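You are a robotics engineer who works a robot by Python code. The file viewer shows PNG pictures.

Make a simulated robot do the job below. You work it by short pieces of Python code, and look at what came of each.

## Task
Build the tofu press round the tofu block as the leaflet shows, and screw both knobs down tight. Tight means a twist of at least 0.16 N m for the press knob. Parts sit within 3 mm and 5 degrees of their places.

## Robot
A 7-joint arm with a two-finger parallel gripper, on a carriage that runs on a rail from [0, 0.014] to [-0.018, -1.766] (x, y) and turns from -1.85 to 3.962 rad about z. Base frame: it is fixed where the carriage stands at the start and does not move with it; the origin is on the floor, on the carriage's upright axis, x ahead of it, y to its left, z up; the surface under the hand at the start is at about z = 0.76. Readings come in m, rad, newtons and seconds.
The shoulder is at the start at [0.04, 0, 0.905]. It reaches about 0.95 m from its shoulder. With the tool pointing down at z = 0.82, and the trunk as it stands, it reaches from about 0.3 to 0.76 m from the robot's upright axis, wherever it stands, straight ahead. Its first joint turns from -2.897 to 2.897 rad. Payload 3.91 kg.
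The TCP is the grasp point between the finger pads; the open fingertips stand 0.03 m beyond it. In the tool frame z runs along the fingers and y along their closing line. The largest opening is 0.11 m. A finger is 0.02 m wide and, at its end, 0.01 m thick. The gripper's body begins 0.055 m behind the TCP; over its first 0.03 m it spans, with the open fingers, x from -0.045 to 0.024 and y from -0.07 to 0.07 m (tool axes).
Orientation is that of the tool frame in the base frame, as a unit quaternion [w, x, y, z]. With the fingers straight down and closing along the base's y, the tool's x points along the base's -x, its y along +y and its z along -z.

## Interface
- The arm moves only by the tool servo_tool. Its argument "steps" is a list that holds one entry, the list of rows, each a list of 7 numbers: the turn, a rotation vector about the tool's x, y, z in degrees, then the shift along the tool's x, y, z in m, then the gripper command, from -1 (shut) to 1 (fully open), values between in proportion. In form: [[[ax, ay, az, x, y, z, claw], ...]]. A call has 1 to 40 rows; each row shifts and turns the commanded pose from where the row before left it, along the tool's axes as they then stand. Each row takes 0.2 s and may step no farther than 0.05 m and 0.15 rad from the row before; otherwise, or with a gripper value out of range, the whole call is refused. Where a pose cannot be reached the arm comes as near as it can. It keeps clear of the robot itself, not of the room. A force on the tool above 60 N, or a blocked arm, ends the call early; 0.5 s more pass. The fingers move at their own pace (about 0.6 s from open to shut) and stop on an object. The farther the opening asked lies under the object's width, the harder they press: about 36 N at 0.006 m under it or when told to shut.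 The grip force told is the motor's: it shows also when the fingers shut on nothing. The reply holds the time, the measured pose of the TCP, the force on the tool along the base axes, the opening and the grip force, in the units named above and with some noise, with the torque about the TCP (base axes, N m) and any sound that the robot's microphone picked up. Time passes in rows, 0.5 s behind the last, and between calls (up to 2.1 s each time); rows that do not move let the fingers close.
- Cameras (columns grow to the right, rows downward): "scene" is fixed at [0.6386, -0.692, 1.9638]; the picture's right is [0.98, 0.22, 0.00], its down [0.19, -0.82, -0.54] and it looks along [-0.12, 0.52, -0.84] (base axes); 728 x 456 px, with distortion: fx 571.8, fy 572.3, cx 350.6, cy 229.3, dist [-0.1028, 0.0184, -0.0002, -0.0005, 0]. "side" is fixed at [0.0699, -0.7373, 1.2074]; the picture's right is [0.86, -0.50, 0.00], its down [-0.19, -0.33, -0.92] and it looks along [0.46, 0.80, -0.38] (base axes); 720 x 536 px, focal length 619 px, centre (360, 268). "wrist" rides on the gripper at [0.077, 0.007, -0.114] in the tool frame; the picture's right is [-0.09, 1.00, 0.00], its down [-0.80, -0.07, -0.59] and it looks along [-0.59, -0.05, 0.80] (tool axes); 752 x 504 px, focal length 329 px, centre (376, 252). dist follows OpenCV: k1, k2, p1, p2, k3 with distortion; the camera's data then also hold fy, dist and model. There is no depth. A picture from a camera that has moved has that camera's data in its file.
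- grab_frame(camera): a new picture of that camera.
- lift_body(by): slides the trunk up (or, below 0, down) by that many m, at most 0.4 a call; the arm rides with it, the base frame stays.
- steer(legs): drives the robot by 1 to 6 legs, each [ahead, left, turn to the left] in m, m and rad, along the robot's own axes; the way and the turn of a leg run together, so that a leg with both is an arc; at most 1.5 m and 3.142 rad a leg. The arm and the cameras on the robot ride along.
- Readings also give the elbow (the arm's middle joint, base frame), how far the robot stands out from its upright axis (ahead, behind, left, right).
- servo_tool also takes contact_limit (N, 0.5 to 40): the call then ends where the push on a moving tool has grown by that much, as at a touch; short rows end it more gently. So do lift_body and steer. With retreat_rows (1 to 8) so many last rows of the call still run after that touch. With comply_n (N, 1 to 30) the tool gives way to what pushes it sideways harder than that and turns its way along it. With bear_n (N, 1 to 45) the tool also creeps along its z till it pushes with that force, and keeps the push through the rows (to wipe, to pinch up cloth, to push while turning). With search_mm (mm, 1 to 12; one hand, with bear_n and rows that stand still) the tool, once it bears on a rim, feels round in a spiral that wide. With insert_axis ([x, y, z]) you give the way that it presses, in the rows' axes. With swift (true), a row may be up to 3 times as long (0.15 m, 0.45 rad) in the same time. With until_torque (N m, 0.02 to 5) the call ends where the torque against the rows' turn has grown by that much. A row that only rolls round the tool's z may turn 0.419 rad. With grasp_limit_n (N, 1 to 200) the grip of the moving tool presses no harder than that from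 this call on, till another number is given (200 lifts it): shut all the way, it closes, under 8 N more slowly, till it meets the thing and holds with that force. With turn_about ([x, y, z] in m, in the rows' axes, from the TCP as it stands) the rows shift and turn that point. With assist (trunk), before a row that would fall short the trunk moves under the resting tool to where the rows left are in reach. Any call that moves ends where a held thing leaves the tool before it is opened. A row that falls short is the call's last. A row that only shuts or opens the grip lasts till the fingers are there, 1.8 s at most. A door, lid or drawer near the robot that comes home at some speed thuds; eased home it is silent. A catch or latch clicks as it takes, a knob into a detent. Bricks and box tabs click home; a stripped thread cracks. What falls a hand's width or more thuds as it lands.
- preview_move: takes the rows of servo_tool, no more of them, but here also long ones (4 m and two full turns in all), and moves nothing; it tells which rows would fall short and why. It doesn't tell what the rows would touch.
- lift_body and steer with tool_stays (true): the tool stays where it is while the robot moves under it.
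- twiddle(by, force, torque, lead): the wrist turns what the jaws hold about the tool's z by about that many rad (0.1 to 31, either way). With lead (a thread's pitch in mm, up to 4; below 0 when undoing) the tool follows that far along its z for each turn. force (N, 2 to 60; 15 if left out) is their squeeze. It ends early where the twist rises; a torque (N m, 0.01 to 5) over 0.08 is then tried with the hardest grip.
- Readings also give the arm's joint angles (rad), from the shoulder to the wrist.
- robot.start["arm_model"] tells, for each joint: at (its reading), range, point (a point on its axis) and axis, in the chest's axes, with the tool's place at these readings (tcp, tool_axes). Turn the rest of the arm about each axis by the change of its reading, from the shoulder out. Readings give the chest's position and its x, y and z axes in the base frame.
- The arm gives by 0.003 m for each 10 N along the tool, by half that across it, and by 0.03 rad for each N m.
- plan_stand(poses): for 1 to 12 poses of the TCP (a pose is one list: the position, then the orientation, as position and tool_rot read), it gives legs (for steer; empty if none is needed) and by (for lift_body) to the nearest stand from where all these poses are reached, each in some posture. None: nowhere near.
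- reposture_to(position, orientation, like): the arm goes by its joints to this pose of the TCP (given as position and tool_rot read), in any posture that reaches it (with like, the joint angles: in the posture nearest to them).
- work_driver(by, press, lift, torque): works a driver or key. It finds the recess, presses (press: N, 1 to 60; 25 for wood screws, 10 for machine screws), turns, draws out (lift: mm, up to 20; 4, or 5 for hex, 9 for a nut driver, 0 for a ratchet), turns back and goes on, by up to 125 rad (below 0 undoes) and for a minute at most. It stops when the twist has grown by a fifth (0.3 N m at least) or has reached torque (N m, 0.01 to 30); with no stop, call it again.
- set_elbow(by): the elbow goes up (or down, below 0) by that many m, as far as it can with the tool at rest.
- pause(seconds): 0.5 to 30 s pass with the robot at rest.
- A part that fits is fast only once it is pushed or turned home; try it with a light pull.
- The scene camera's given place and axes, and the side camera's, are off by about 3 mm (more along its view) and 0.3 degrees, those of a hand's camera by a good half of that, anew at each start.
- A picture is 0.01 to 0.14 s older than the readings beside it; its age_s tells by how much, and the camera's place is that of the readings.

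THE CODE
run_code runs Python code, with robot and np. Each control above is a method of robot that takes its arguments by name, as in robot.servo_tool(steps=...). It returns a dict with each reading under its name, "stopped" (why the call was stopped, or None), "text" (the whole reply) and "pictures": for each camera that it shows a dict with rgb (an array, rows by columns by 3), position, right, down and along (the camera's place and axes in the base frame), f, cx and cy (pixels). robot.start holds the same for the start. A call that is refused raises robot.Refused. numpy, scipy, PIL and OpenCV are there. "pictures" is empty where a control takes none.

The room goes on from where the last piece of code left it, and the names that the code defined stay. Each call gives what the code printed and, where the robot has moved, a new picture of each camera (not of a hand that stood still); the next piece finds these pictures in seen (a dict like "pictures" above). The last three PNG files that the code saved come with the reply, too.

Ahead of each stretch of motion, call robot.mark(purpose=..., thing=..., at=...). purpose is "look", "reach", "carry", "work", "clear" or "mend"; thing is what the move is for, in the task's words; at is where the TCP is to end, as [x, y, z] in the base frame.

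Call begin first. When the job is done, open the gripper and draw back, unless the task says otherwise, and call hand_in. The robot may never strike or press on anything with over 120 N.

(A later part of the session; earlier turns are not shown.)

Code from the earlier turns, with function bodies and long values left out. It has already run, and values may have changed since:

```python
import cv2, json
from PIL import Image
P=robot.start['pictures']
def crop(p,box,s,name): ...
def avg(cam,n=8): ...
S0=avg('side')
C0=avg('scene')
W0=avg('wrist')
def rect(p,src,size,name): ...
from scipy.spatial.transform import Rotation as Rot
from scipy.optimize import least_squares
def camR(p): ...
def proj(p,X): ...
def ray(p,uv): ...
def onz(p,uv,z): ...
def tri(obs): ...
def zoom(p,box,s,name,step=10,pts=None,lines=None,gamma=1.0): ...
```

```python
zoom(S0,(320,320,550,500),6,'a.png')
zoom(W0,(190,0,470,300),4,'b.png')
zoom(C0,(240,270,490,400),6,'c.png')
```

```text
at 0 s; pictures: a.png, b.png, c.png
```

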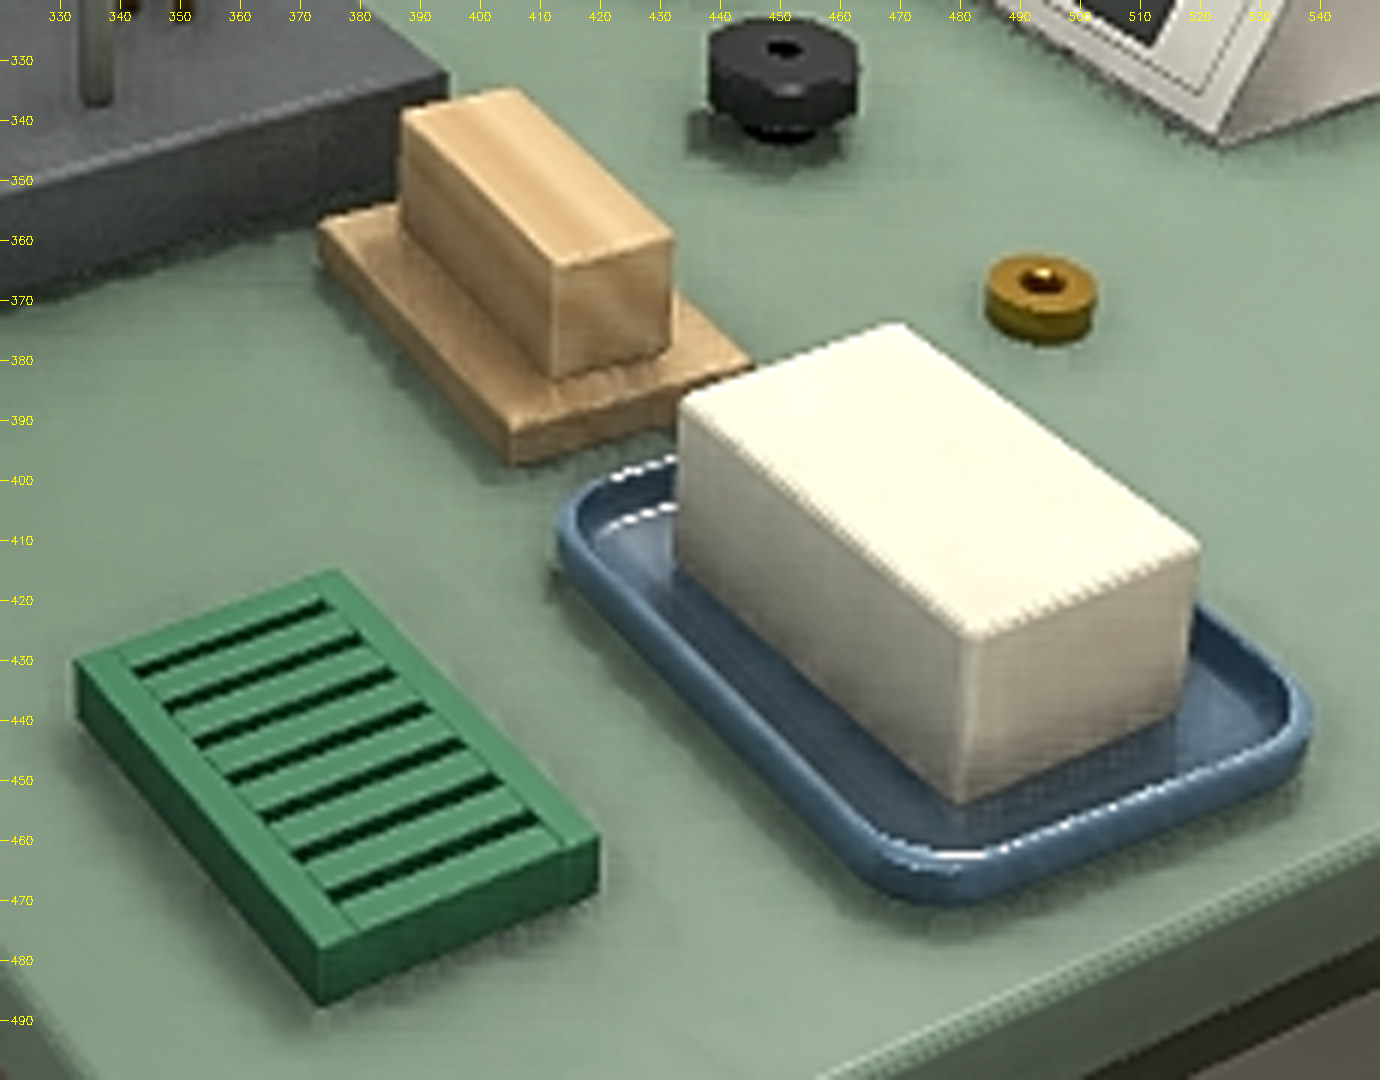

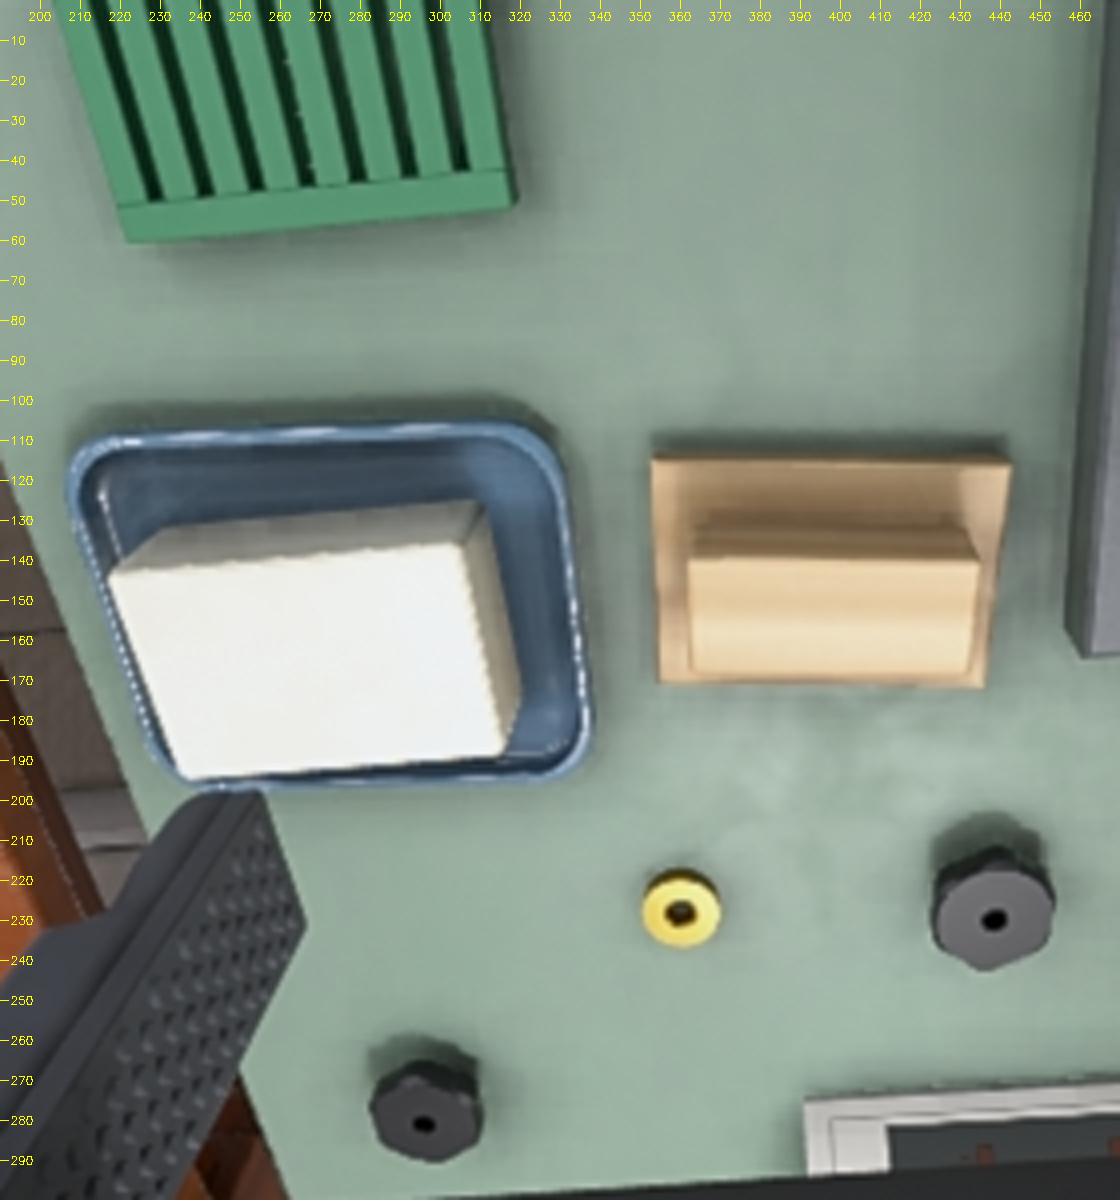

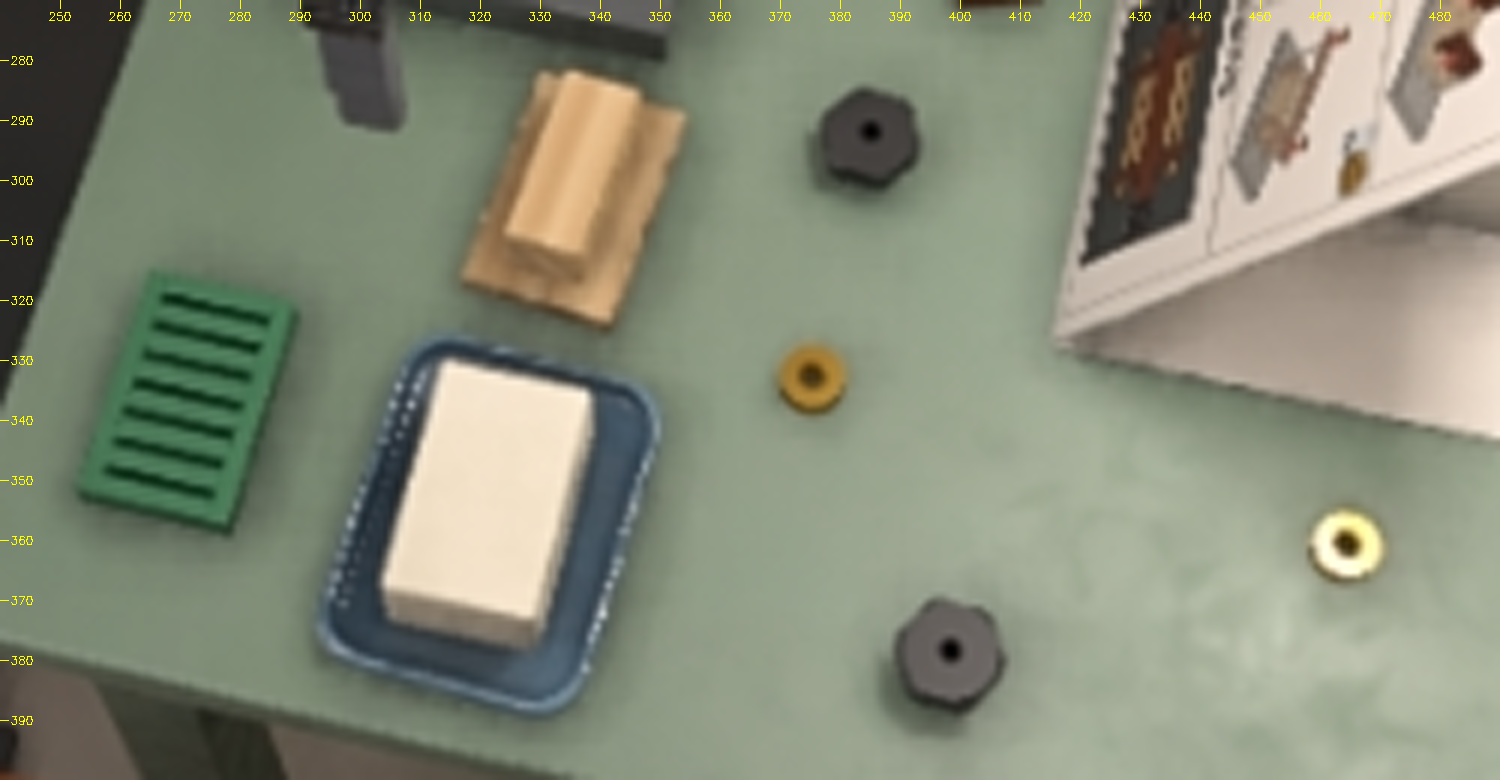

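```python
OBS={}  # name -> list of (camkey, uv)
CAMS={'S':S0,'C':C0,'W0':W0}
def add(cam,org,s,d):
    for k,(u,v) in d.items(): OBS.setdefault(k,[]).append((cam,np.array([org[0]+u/s,org[1]+v/s])))
add('S',(220,200),7,dict(b_nL=(497,1122),b_nR=(1222,928),b_fL=(47,615),b_fR=(655,487),r_fL=(380,703),r_fR=(625,647),pn_t=(805,354),pn_b=(813,957),pf_t=(373,63),pf_b=(401,580),
 g_nLo=(520,868),g_nLe=(586,876),g_nLi=(610,843),g_nRi=(850,785),g_nRe=(915,792),g_nRo=(932,763),g_fLo=(268,618),g_fLe=(292,591),g_fLi=(349,597),g_fRi=(571,550),g_fRe=(589,528),g_fRo=(646,533)))
add('W0',(450,0),5,dict(b_nR=(63,820),b_fR=(1349,727),r_nL=(606,157),r_fL=(1190,101),r_fR=(1027,505),pn_t=(549,573),pn_b=(232,392),g_nLo=(535,48),g_nLe=(456,130),g_nLi=(503,197),g_nRi=(430,557),g_nRe=(368,612),g_nRo=(408,661),g_fLi=(1398,118),g_fLe=(1497,40),g_fRi=(1225,493),g_fRe=(1255,546),g_fRo=(1172,605)))
add('C',(300,100),7,dict(b_fR=(520,612),b_nR=(357,1237),r_fR=(335,772),pf_t=(287,394),pf_b=(291,622),pn_b=(141,1115),g_fRi=(343,695),g_fRe=(375,677),g_fRo=(396,706),g_nRi=(247,1020),g_nRe=(266,1047),g_nRo=(301,1032),g_fLi=(192,661)))
add('S',(320,320),6,dict(G_fL=(75,663),G_fR=(335,567),G_nR=(599,836),G_nL=(321,949),T_fL=(680,398),T_fR=(897,321),T_nR=(1200,545),T_nL=(970,638),H_fL=(402,109),H_fR=(514,87),H_nR=(674,237),H_nL=(553,266),F_fL=(319,222),F_nL=(512,426),F_nR=(752,362),K1=(784,48),Wa1=(1043,280)))
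add('W0',(190,0),4,dict(G_nR=(127,243),G_fR=(513,206),T_nL=(108,572),T_fL=(461,541),T_fR=(503,755),T_nR=(183,781),H_nL=(689,559),H_fL=(979,560),H_fR=(968,676),H_nR=(694,673),F_nL=(652,461),F_fL=(1012,465),F_fR=(984,687),F_nR=(659,682),K1=(994,919),Wa1=(681,913),K2=(424,1124)))
add('C',(240,270),6,dict(G_fL=(152,269),G_fR=(299,306),G_nR=(232,524),G_nL=(79,487),T_fL=(440,358),T_fR=(594,391),T_nR=(539,620),T_nL=(382,583),H_fL=(565,69),H_fR=(641,91),H_nR=(584,256),H_nL=(505,232),F_fR=(686,114),F_nR=(611,321),F_nL=(462,274),K1=(871,131),Wa1=(812,375),K2=(951,651),Wa2=(1347,543)))
def corr(p,d):
    # d: 3 shift (camera axes, m), 3 rotvec (camera axes)
    q=dict(p);R=camR(p);u,_,vt=np.linalg.svd(R);R=u@vt
    q['position']=p['position']+R.T@d[:3]
    R2=Rot.from_rotvec(d[3:]).as_matrix()@R
    q['right'],q['down'],q['along']=R2
    return q
def BA(flat=(),verbose=True):
    names=[k for k in OBS if len(OBS[k])>=2]
    X0=np.array([tri([(CAMS[c],uv) for c,uv in OBS[k]])[0] for k in names])
    def un(x):
        D={'S':x[:6],'C':x[6:12],'W':x[12:18]}
        return D,{c:corr(p,D[c[0]]) for c,p in CAMS.items()},x[18:].reshape(-1,3)
    def f(x):
        D,cs,X=un(x);r=[]
        for i,k in enumerate(names):
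            for c,uv in OBS[k]: r+=list((proj(cs[c],X[i])[0]-uv)/0.4)
        for c,s in(('S',1),('C',1),('W',0.55)):
            r+=list(D[c][:3]/(s*np.array([.002,.002,.004])))+list(D[c][3:]/(s*np.radians(.2)))
        for grp in flat:
            z=np.array([X[names.index(k),2] for k in grp if k in names]); r+=list((z-z.mean())/0.0002)
        return np.array(r)
    r=least_squares(f,np.r_[np.zeros(18),X0.ravel()],loss='soft_l1',x_scale=0.001)
    D,cs,X=un(r.x)
    if verbose:
        for c in D: print(c,(D[c][:3]*1000).round(1),np.degrees(D[c][3:]).round(2))
        for i,k in enumerate(names): print(k,X[i].round(4),[(c,(proj(cs[c],X[i])[0]-uv).round(1).tolist()) for c,uv in OBS[k]])
    return D,cs,dict(zip(names,X))
FL=[[k for k in OBS if k[:2] in('b_','r_') or k.endswith('_b')]]+[[k for k in OBS if k.startswith(s)] for s in('g_','G_','T_','H_','F_')]+[['pn_t','pf_t'],['K1','K2']]
D,CS,XX=BA(FL)
```

```text
S [ 0.  -2.5  0.2] [ 0.06 -0.12  0.15]
C [-1.1  0.6 -1.8] [ 0.3   0.12 -0.09]
W [ 0.1 -0.2  2.7] [-0.01 -0.1   0.01]
b_nR [ 0.4997 -0.0967  0.7936] [('S', [-0.6, -1.3]), ('W0', [-1.0, 0.2]), ('C', [-0.1, -1.5])]
b_fR [0.5022 0.1606 0.7937] [('S', [0.6, -0.2]), ('W0', [0.1, -0.2]), ('C', [-0.0, 0.1])]
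r_fL [0.392  0.0798 0.7937] [('S', [-0.8, 0.0]), ('W0', [-0.0, 0.1])]
r_fR [0.4534 0.0787 0.7937] [('S', [0.2, 0.0]), ('W0', [-0.0, -0.2]), ('C', [0.5, -0.2])]
pn_t [ 0.4209 -0.0717  0.9214] [('S', [-0.0, 0.1]), ('W0', [0.0, 0.0])]
pn_b [ 0.4215 -0.0711  0.7937] [('S', [0.1, 0.2]), ('W0', [0.0, -0.1]), ('C', [0.7, -0.1])]
pf_t [0.4231 0.1385 0.9213] [('S', [-0.2, -0.2]), ('C', [0.1, 0.3])]
pf_b [0.4231 0.1382 0.7937] [('S', [-0.2, 0.2]), ('C', [0.4, 0.0])]
g_nLo [ 0.3748 -0.0363  0.8105] [('S', [-0.0, -0.2]), ('W0', [-0.1, -0.0])]
g_nLe [ 0.3843 -0.0461  0.8105] [('S', [-0.1, -0.1]), ('W0', [-0.0, 0.0])]
g_nLi [ 0.394  -0.0367  0.8106] [('S', [-0.1, 0.2]), ('W0', [0.0, 0.1])]
g_nRi [ 0.4485 -0.0374  0.8105] [('S', [0.2, -0.1]), ('W0', [0.0, -0.1]), ('C', [-0.1, -0.0])]
g_nRe [ 0.4575 -0.0468  0.8106] [('S', [-0.4, 0.1]), ('W0', [0.0, 0.2]), ('C', [-0.0, 0.2])]
g_nRo [ 0.4671 -0.0378  0.8106] [('S', [-0.1, 0.3]), ('W0', [0.0, 0.2]), ('C', [-0.1, -0.1])]
g_fLe [0.3865 0.1099 0.8105] [('S', [0.5, -0.0]), ('W0', [0.0, -0.1])]
g_fLi [0.3955 0.1003 0.8106] [('S', [0.1, 0.1]), ('W0', [0.1, -0.0]), ('C', [0.1, 0.5])]
g_fRi [0.4499 0.0998 0.8105] [('S', [-0.0, 0.0]), ('W0', [-0.0, 0.1]), ('C', [-0.2, -0.2])]
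g_fRe [0.4595 0.1094 0.8105] [('S', [0.2, -0.0]), ('W0', [0.0, -0.0]), ('C', [-0.1, -0.1])]
g_fRo [0.4689 0.0994 0.8106] [('S', [-0.0, 0.2]), ('W0', [-0.0, 0.1]), ('C', [-0.2, -0.3])]
G_fL [ 0.3316 -0.2295  0.776 ] [('S', [-0.0, -0.3]), ('C', [-0.1, 0.3])]
G_fR [ 0.3888 -0.2291  0.7761] [('S', [0.0, 0.1]), ('W0', [-0.0, 0.1]), ('C', [-0.2, -0.7])]
G_nR [ 0.3881 -0.3184  0.7761] [('S', [0.2, 0.1]), ('W0', [0.3, -0.1]), ('C', [-0.6, 0.1])]
G_nL [ 0.3313 -0.3178  0.7761] [('S', [-0.1, -0.1]), ('C', [0.0, 0.4])]
T_fL [ 0.4529 -0.25    0.8056] [('S', [-0.8, -0.0]), ('W0', [-0.2, 0.1]), ('C', [0.8, 0.1])]
T_fR [ 0.5082 -0.2503  0.8057] [('S', [0.3, 0.1]), ('W0', [0.2, -0.2]), ('C', [-0.1, 0.0])]
T_nR [ 0.5082 -0.3368  0.8056] [('S', [0.8, -0.1]), ('W0', [0.2, -0.2]), ('C', [-0.5, -0.1])]
T_nL [ 0.4528 -0.3364  0.8056] [('S', [-0.3, -0.1]), ('W0', [-0.1, 0.2]), ('C', [0.0, 0.1])]
H_fL [ 0.4685 -0.1265  0.8042] [('S', [-0.2, 0.8]), ('W0', [0.1, 0.0]), ('C', [0.4, 0.3])]
H_fR [ 0.4976 -0.1288  0.8042] [('S', [0.2, 0.0]), ('W0', [0.1, -0.1]), ('C', [0.0, 0.0])]
H_nR [ 0.4909 -0.1984  0.8041] [('S', [0.1, -0.5]), ('W0', [-0.1, 0.0]), ('C', [-0.5, -0.4])]
H_nL [ 0.4619 -0.1962  0.8042] [('S', [0.3, -0.1]), ('W0', [0.0, -0.3]), ('C', [0.1, -0.0])]
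F_fL [ 0.4549 -0.1145  0.775 ] [('S', [0.0, -0.4]), ('W0', [-0.1, -0.1])]
F_nL [ 0.4462 -0.2048  0.775 ] [('S', [-0.2, 0.1]), ('W0', [0.1, 0.1]), ('C', [0.1, 0.3])]
F_nR [ 0.5043 -0.2103  0.775 ] [('S', [0.2, -0.0]), ('W0', [0.1, -0.1]), ('C', [-0.1, 0.0])]
K1 [ 0.5844 -0.1171  0.7854] [('S', [0.0, 0.1]), ('W0', [0.1, 0.1]), ('C', [-0.1, 0.1])]
Wa1 [ 0.582  -0.2135  0.7728] [('S', [-0.2, 0.1]), ('W0', [-0.1, 0.2]), ('C', [0.1, -0.1])]
F_fR [ 0.5136 -0.1202  0.775 ] [('W0', [-0.0, -0.1]), ('C', [0.2, 0.0])]
K2 [ 0.651  -0.3094  0.7854] [('W0', [-0.1, 0.0]), ('C', [0.0, -0.1])]
at 0 s; pictures: none, as the robot has not moved
```

```python
Sc,Cc,Wc=CS['S'],CS['C'],CS['W0']
def zbelow(p,uv,xy):
    r=least_squares(lambda z:proj(p,[xy[0],xy[1],z[0]])[0]-uv,[0.77]);return r.x[0].round(4),r.fun.round(1)
Z=lambda org,s,u,v:np.array([org[0]+u/s,org[1]+v/s])
bnL=onz(Sc,Z((220,200),7,497,1122),0.7937);print('bnL',bnL,'bfL',onz(Sc,Z((220,200),7,47,615),0.7937),'r_nL',onz(Wc,Z((450,0),5,606,157),0.7937))
print('base bottom',zbelow(Sc,Z((220,200),7,499,1243),bnL))
print('grid bottom',zbelow(Sc,Z((320,320),6,322,1007),XX['G_nL']))
print('tofu bottom',zbelow(Sc,Z((320,320),6,961,805),XX['T_nL']))
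print('foll bottom',zbelow(Sc,Z((320,320),6,513,467),XX['F_nL']))
print('recess depth',zbelow(Sc,Z((220,200),7,625,660),XX['r_fR']))
print('thread start',zbelow(Sc,Z((220,200),7,811,650),XX['pn_t']))
for k in('g_fLo',):print(k,onz(Sc,OBS[k][0][1],0.8105))
print('Wa2',onz(Cc,OBS['Wa2'][0][1],0.7728))
zoom(S0,(185,205,325,295),10,'a.png',gamma=0.7)
zoom(S0,(310,255,470,355),9,'b.png',gamma=0.7)
zoom(C0,(315,105,410,180),13,'c.png',gamma=0.7)
```

```text
bnL [ 0.34196439 -0.0963792   0.7937    ] bfL [0.34482982 0.16126181 0.7937    ] r_nL [ 0.39146794 -0.01352624  0.7937    ]
base bottom (np.float64(0.7677), array([ 0.5, -0. ]))
grid bottom (np.float64(0.7636), array([-0.4, -0. ]))
tofu bottom (np.float64(0.7694), array([-1.4, -0.1]))
foll bottom (np.float64(0.7652), array([-0.6, -0. ]))
recess depth (np.float64(0.7905), array([ 0.3, -0. ]))
thread start (np.float64(0.8611), array([-0.3,  0. ]))
g_fLo [0.37568321 0.09914283 0.8105    ]
Wa2 [ 0.78408351 -0.23561147  0.7728    ]
at 0 s; pictures: a.png, b.png, c.png
```

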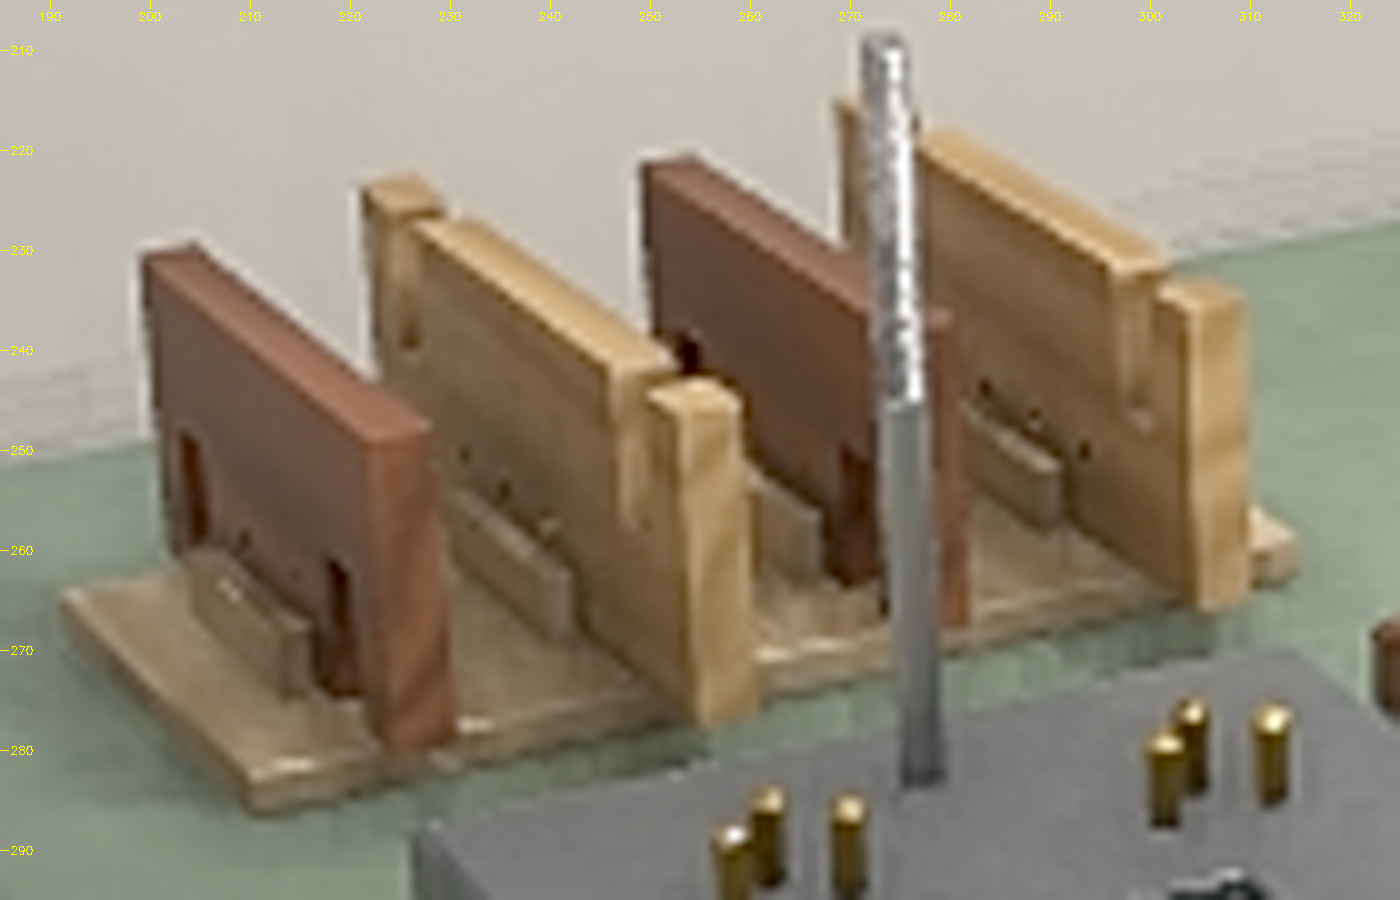

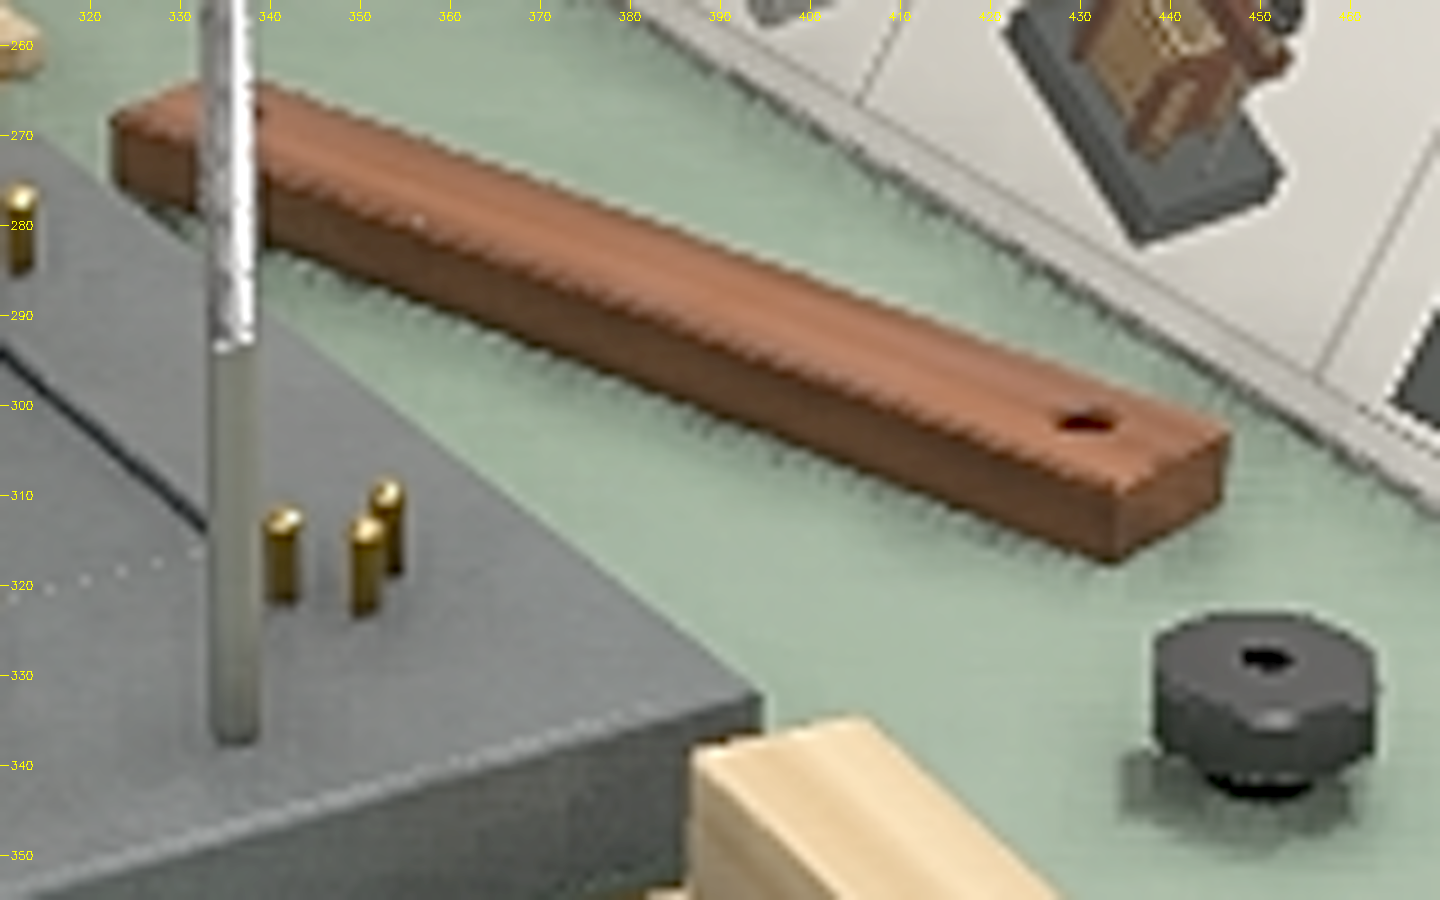

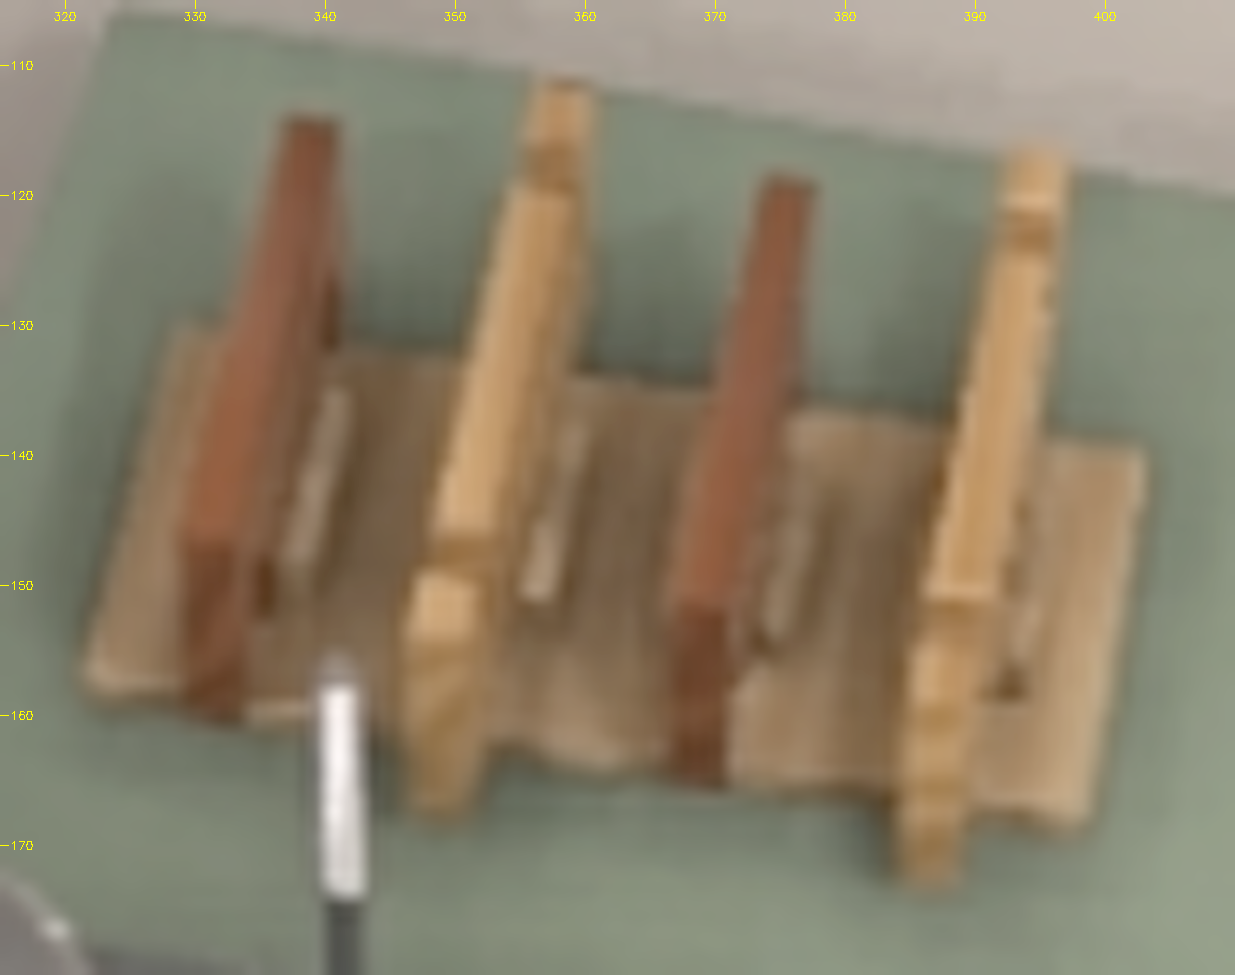

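```python
add('S',(185,205),10,dict(D1_fL=(141,254),D1_fR=(195,243),D1_nL=(367,442),D1_nR=(430,426),L1_fL=(359,185),L1_fR=(418,172),L1_nL=(682,410),L1_nR=(741,397),D2_fL=(641,162),D2_fR=(692,152),D2_nR=(952,312),L2_fL=(834,101),L2_nL=(1190,303),L2_nR=(1243,292)))
add('C',(315,105),13,dict(D1_fL=(284,116),D1_fR=(338,120),D1_nL=(183,538),D1_nR=(237,545),L1_fL=(535,78),L1_fR=(595,84),L1_nL=(407,634),L1_nR=(470,641),D2_fL=(763,174),D2_fR=(817,180),D2_nL=(672,603),D2_nR=(727,609),L2_fL=(1008,145),L2_fR=(1068,150),L2_nL=(908,697),L2_nR=(970,704)))
add('S',(310,255),9,dict(B_fL=(110,119),B_nL=(1117,490),B_nR=(1231,432),B_hn=(1086,421)))
add('C',(300,100),7,dict(B_fL=(616,587),B_fR=(707,582),B_nL=(699,1185),B_nR=(798,1178),B_hn=(742,1123),B_hf=(668,625)))
add('W0',(450,0),5,dict(B_fL=(1358,832),B_fR=(1332,962),B_hf=(1243,935)))
FL2=FL+[[k for k in OBS if k.startswith(s)] for s in('D','L','B_')]
D,CS,XX=BA(FL2,False)
for k in XX:
    if k[0] in 'DLB':print(k,XX[k].round(4),[(c,(proj(CS[c],XX[k])[0]-uv).round(1).tolist()) for c,uv in OBS[k]])
for c in D: print(c,(D[c][:3]*1000).round(1),np.degrees(D[c][3:]).round(2))
Sc,Cc,Wc=CS['S'],CS['C'],CS['W0']
print('D1 bottom',zbelow(Sc,Z((185,205),10,393,757),XX['D1_nL']))
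print('L1 bottom',zbelow(Sc,Z((185,205),10,702,733),XX['L1_nL']))
print('L2 bottom',zbelow(Sc,Z((185,205),10,1200,613),XX['L2_nL']))
print('bar bottom',zbelow(Sc,Z((310,255),9,1113,567),XX['B_nL']))
for k in ['pn_t','pf_t','g_nLo','g_fRo','G_fR','G_nR']:print(k,XX[k])
print(robot.plan_stand(poses=[[0.36,-0.27,0.79,0,0.707,0.707,0],[0.36,0.28,0.83,0,0.707,0.707,0],[0.784,-0.235,0.79,0,0,1,0],[0.42,0.03,1.0,0,0.707,0.707,0]]))
```

```text
D1_fL [0.3598 0.3504 0.8331] [('S', [-0.1, 0.0]), ('C', [0.1, 0.1])]
D1_fR [0.3706 0.3519 0.8331] [('S', [-0.0, -0.0]), ('C', [0.0, 0.0])]
D1_nL [0.365  0.2356 0.8331] [('S', [0.2, -0.1]), ('C', [-0.5, -0.2])]
D1_nR [0.3765 0.2367 0.8331] [('S', [0.2, 0.1]), ('C', [-0.3, -0.3])]
L1_fL [0.4083 0.371  0.8334] [('S', [-0.1, -0.4]), ('C', [0.1, 0.4])]
L1_fR [0.4206 0.3725 0.8334] [('S', [-0.1, -0.4]), ('C', [0.0, 0.2])]
L1_nL [0.4158 0.221  0.8335] [('S', [-0.0, 0.2]), ('C', [0.1, -0.1])]
L1_nR [0.4275 0.2224 0.8335] [('S', [0.1, 0.1]), ('C', [-0.1, -0.2])]
D2_fL [0.4597 0.3562 0.8331] [('S', [-0.1, -0.1]), ('C', [0.1, 0.1])]
D2_fR [0.4706 0.3571 0.8331] [('S', [-0.0, -0.1]), ('C', [0.0, 0.1])]
D2_nR [0.4755 0.2421 0.8331] [('S', [0.1, 0.8]), ('C', [0.0, -0.3])]
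L2_fL [0.5073 0.3746 0.8334] [('S', [-0.1, -0.4]), ('C', [-0.0, 0.2])]
L2_nL [0.5152 0.2269 0.8335] [('S', [-0.1, 0.3]), ('C', [0.2, 0.0])]
L2_nR [0.5267 0.2281 0.8335] [('S', [0.0, 0.1]), ('C', [-0.0, -0.1])]
B_fL [0.5323 0.1893 0.78  ] [('S', [0.2, -0.2]), ('C', [-0.2, 0.2]), ('W0', [0.1, -0.0])]
B_nL [ 0.6063 -0.048   0.78  ] [('S', [0.2, 0.2]), ('C', [-0.1, -0.4])]
B_nR [ 0.6381 -0.0387  0.78  ] [('S', [0.2, -0.1]), ('C', [-0.2, -0.2])]
B_hn [ 0.6174 -0.0227  0.7801] [('S', [-0.2, 0.1]), ('C', [0.3, 0.2])]
B_fR [0.5646 0.2    0.78  ] [('C', [-0.1, -0.1]), ('W0', [-0.0, 0.1])]
B_hf [0.5555 0.1763 0.78  ] [('C', [0.3, 0.3]), ('W0', [0.1, -0.1])]
S [ 0.2 -2.1  0.2] [ 0.03 -0.1   0.07]
C [-1.   0.1 -1.7] [ 0.31  0.13 -0.1 ]
W [ 0.  -0.2  2.8] [-0.02 -0.14 -0.01]
D1 bottom (np.float64(0.7742), array([ 0.5, -0. ]))
L1 bottom (np.float64(0.7732), array([ 0.2, -0. ]))
L2 bottom (np.float64(0.7734), array([-0.,  0.]))
bar bottom (np.float64(0.7654), array([0.2, 0. ]))
pn_t [ 0.4207804  -0.07173203  0.92159371]
pf_t [0.42306392 0.13856001 0.92157941]
g_nLo [ 0.37460677 -0.03617632  0.81077698]
g_fRo [0.46877172 0.09951316 0.81081032]
G_fR [ 0.38859739 -0.22882016  0.77598124]
G_nR [ 0.38795023 -0.31817348  0.77600568]
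{'stopped': None, 'text': 'legs: None\nby: None', 'legs': None, 'by': None, 'pictures': {}}
at 0 s; pictures: scene, wrist, side
```

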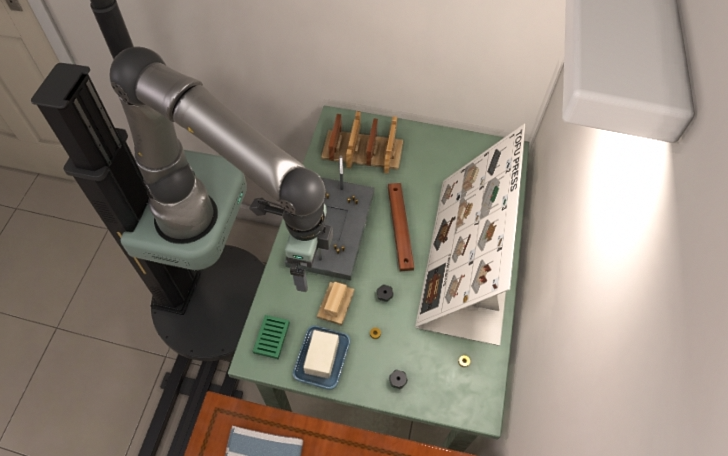

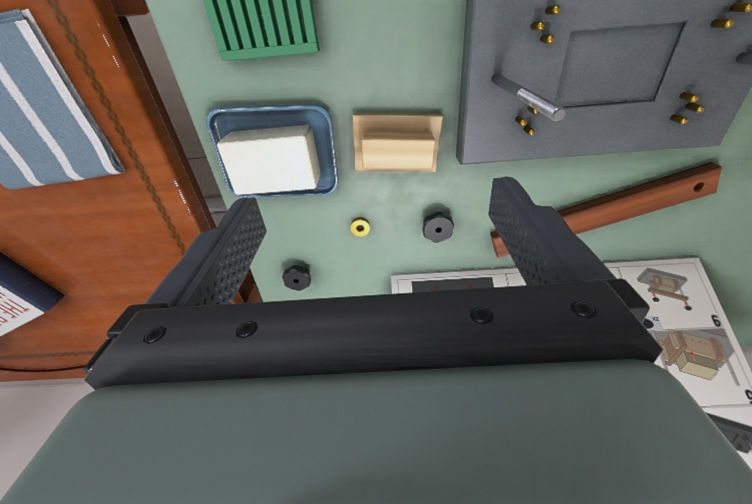

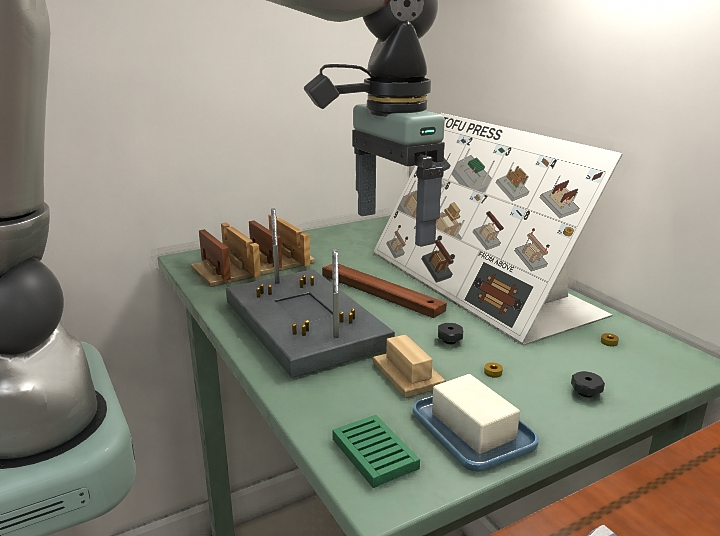

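```python
def Rq(q): return Rot.from_quat([q[1],q[2],q[3],q[0]])
def qR(R): q=R.as_quat(); return [q[3],q[0],q[1],q[2]]
st=robot.start
p0=np.array(st['position']);R0=Rq(st['tool_rot'])
def fingerlines(p,R,w):
    L=[]
    for s in(-1,1):
        c=[np.array([x,s*(w/2+t),0.03]) for x,t in((-.01,0),(.01,0),(.01,.01),(-.01,.01))]
        for i in range(4):
            L.append((p+R.apply(c[i]),p+R.apply(c[(i+1)%4])))
            L.append((p+R.apply(c[i]),p+R.apply(c[i]-[0,0,.03])))
    return L
FLn=fingerlines(p0,R0,0.11)
zoom(Sc,(290,50,460,260),5,'a.png',lines=FLn,gamma=0.7)
zoom(Wc,(180,160,580,300),4,'b.png',lines=FLn,gamma=0.6)
for n,a,b in(('leaf near bottom',(523,343.5),(416,327)),('leaf near top',(622,153),(510,289)),('leaf far bottom',(374,252),(443,181)),('foot near',(612,315),(500,345))):
    print(n,tri([(Sc,np.array(a)),(Cc,np.array(b))]))
print(robot.preview_move(steps=[[[0,0,30,0.05,0,0,1]]]))
```

```text
leaf near bottom (array([ 0.6682, -0.1788,  0.7666]), array([-0.1, -0.1,  0.1,  0.2]))
leaf near top (array([ 0.8181, -0.1791,  1.0267]), array([ 0.1,  0.1, -0.1, -0.2]))
leaf far bottom (array([0.6713, 0.2391, 0.7679]), array([-0.3, -0.2,  0.2,  0.4]))
foot near (array([ 0.8581, -0.1797,  0.7646]), array([ 0. ,  0. , -0. , -0.1]))
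{'stopped': None, 'text': 'every row is in reach', 'every row is in reach': '', 'pictures': {}}
at 0 s; pictures: scene, wrist, side, a.png, b.png
```

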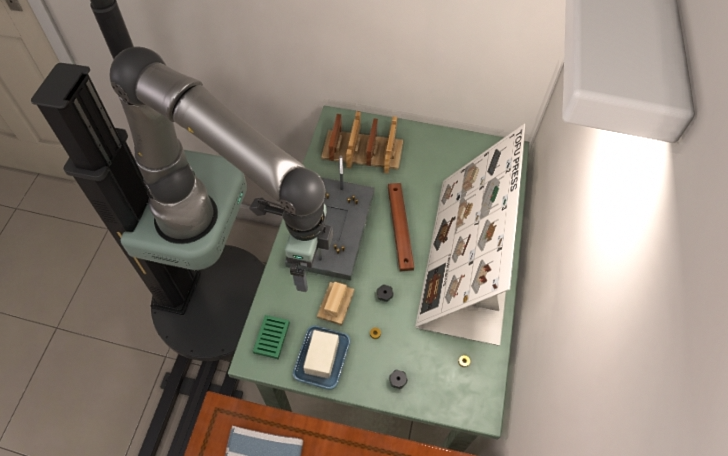

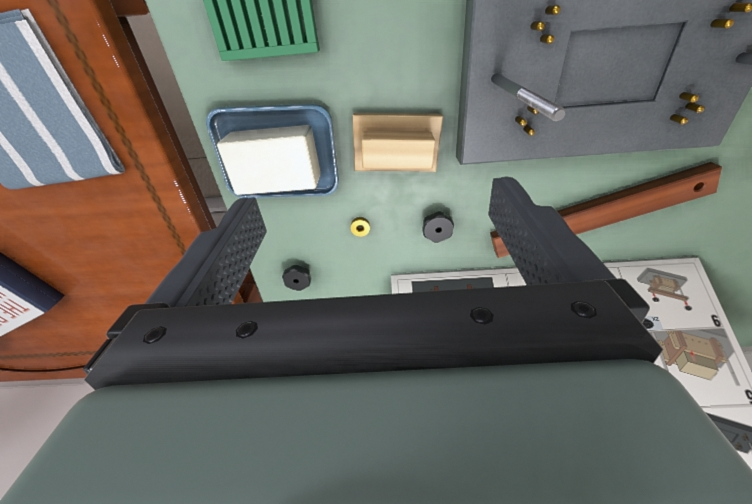

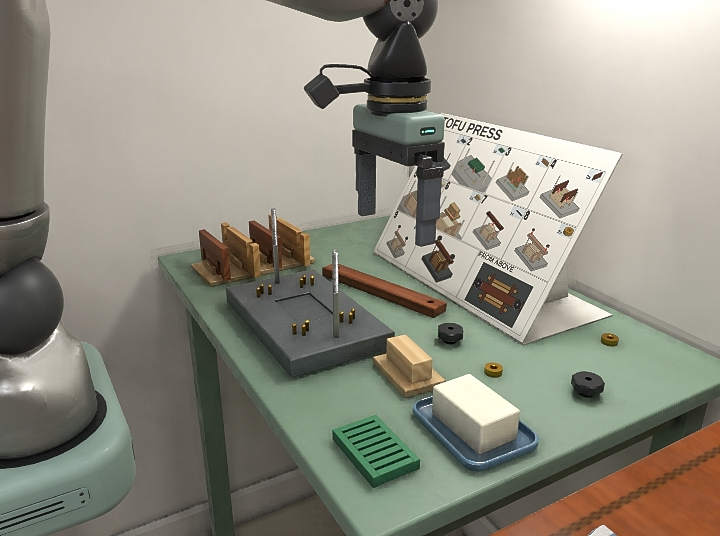

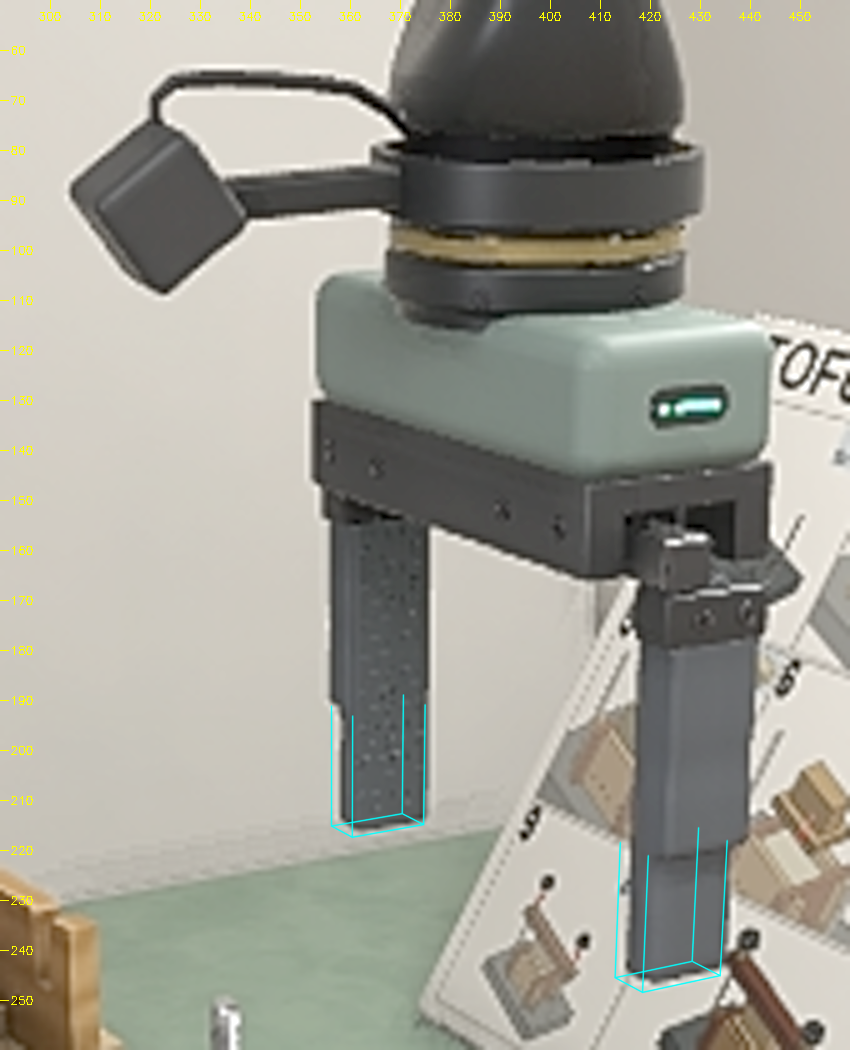

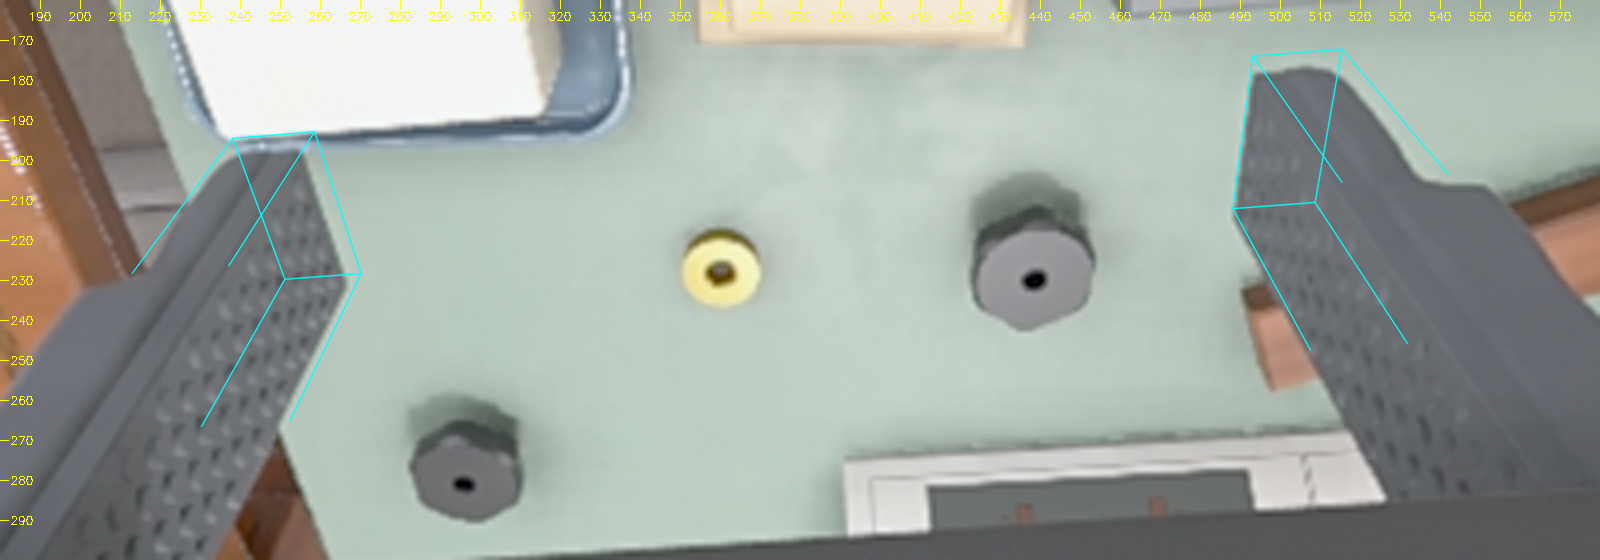

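```python
for i in range(5):
    g=robot.grab_frame(camera='wrist');
    if i==0: print(g.keys())
    p=g['pictures']['wrist'] if 'pictures' in g else g
    print(p['position'],p['right'],p['along'])
print(robot.start['pictures']['wrist']['position'], W0['position'])
# hand-eye from the start
Rw=camR(W0); print('cam in tool',R0.inv().apply(W0['position']-p0),R0.inv().apply(Rw))
```

```text
dict_keys(['stopped', 'text', 'taken', 'pictures'])
[ 0.3606 -0.1742  1.1254] [ 0.0881  0.9961 -0.0013] [ 0.5929 -0.0534 -0.8035]
[ 0.3606 -0.1742  1.1254] [ 0.0881  0.9961 -0.0013] [ 0.5929 -0.0534 -0.8035]
[ 0.3606 -0.1742  1.1254] [ 0.0881  0.9961 -0.0013] [ 0.5929 -0.0534 -0.8035]
[ 0.3606 -0.1742  1.1254] [ 0.0881  0.9961 -0.0013] [ 0.5929 -0.0534 -0.8035]
[ 0.3606 -0.1742  1.1254] [ 0.0881  0.9961 -0.0013] [ 0.5929 -0.0534 -0.8035]
[ 0.3606 -0.1742  1.1254] [ 0.3606 -0.1742  1.1254]
cam in tool [ 0.0768      0.00702939 -0.11468617] [[-0.0881      0.99609541  0.0032922 ]
 [-0.8004     -0.06890926 -0.59543901]
 [-0.5929     -0.05500689  0.80339159]]
at 0 s; pictures: none, as the robot has not moved
```

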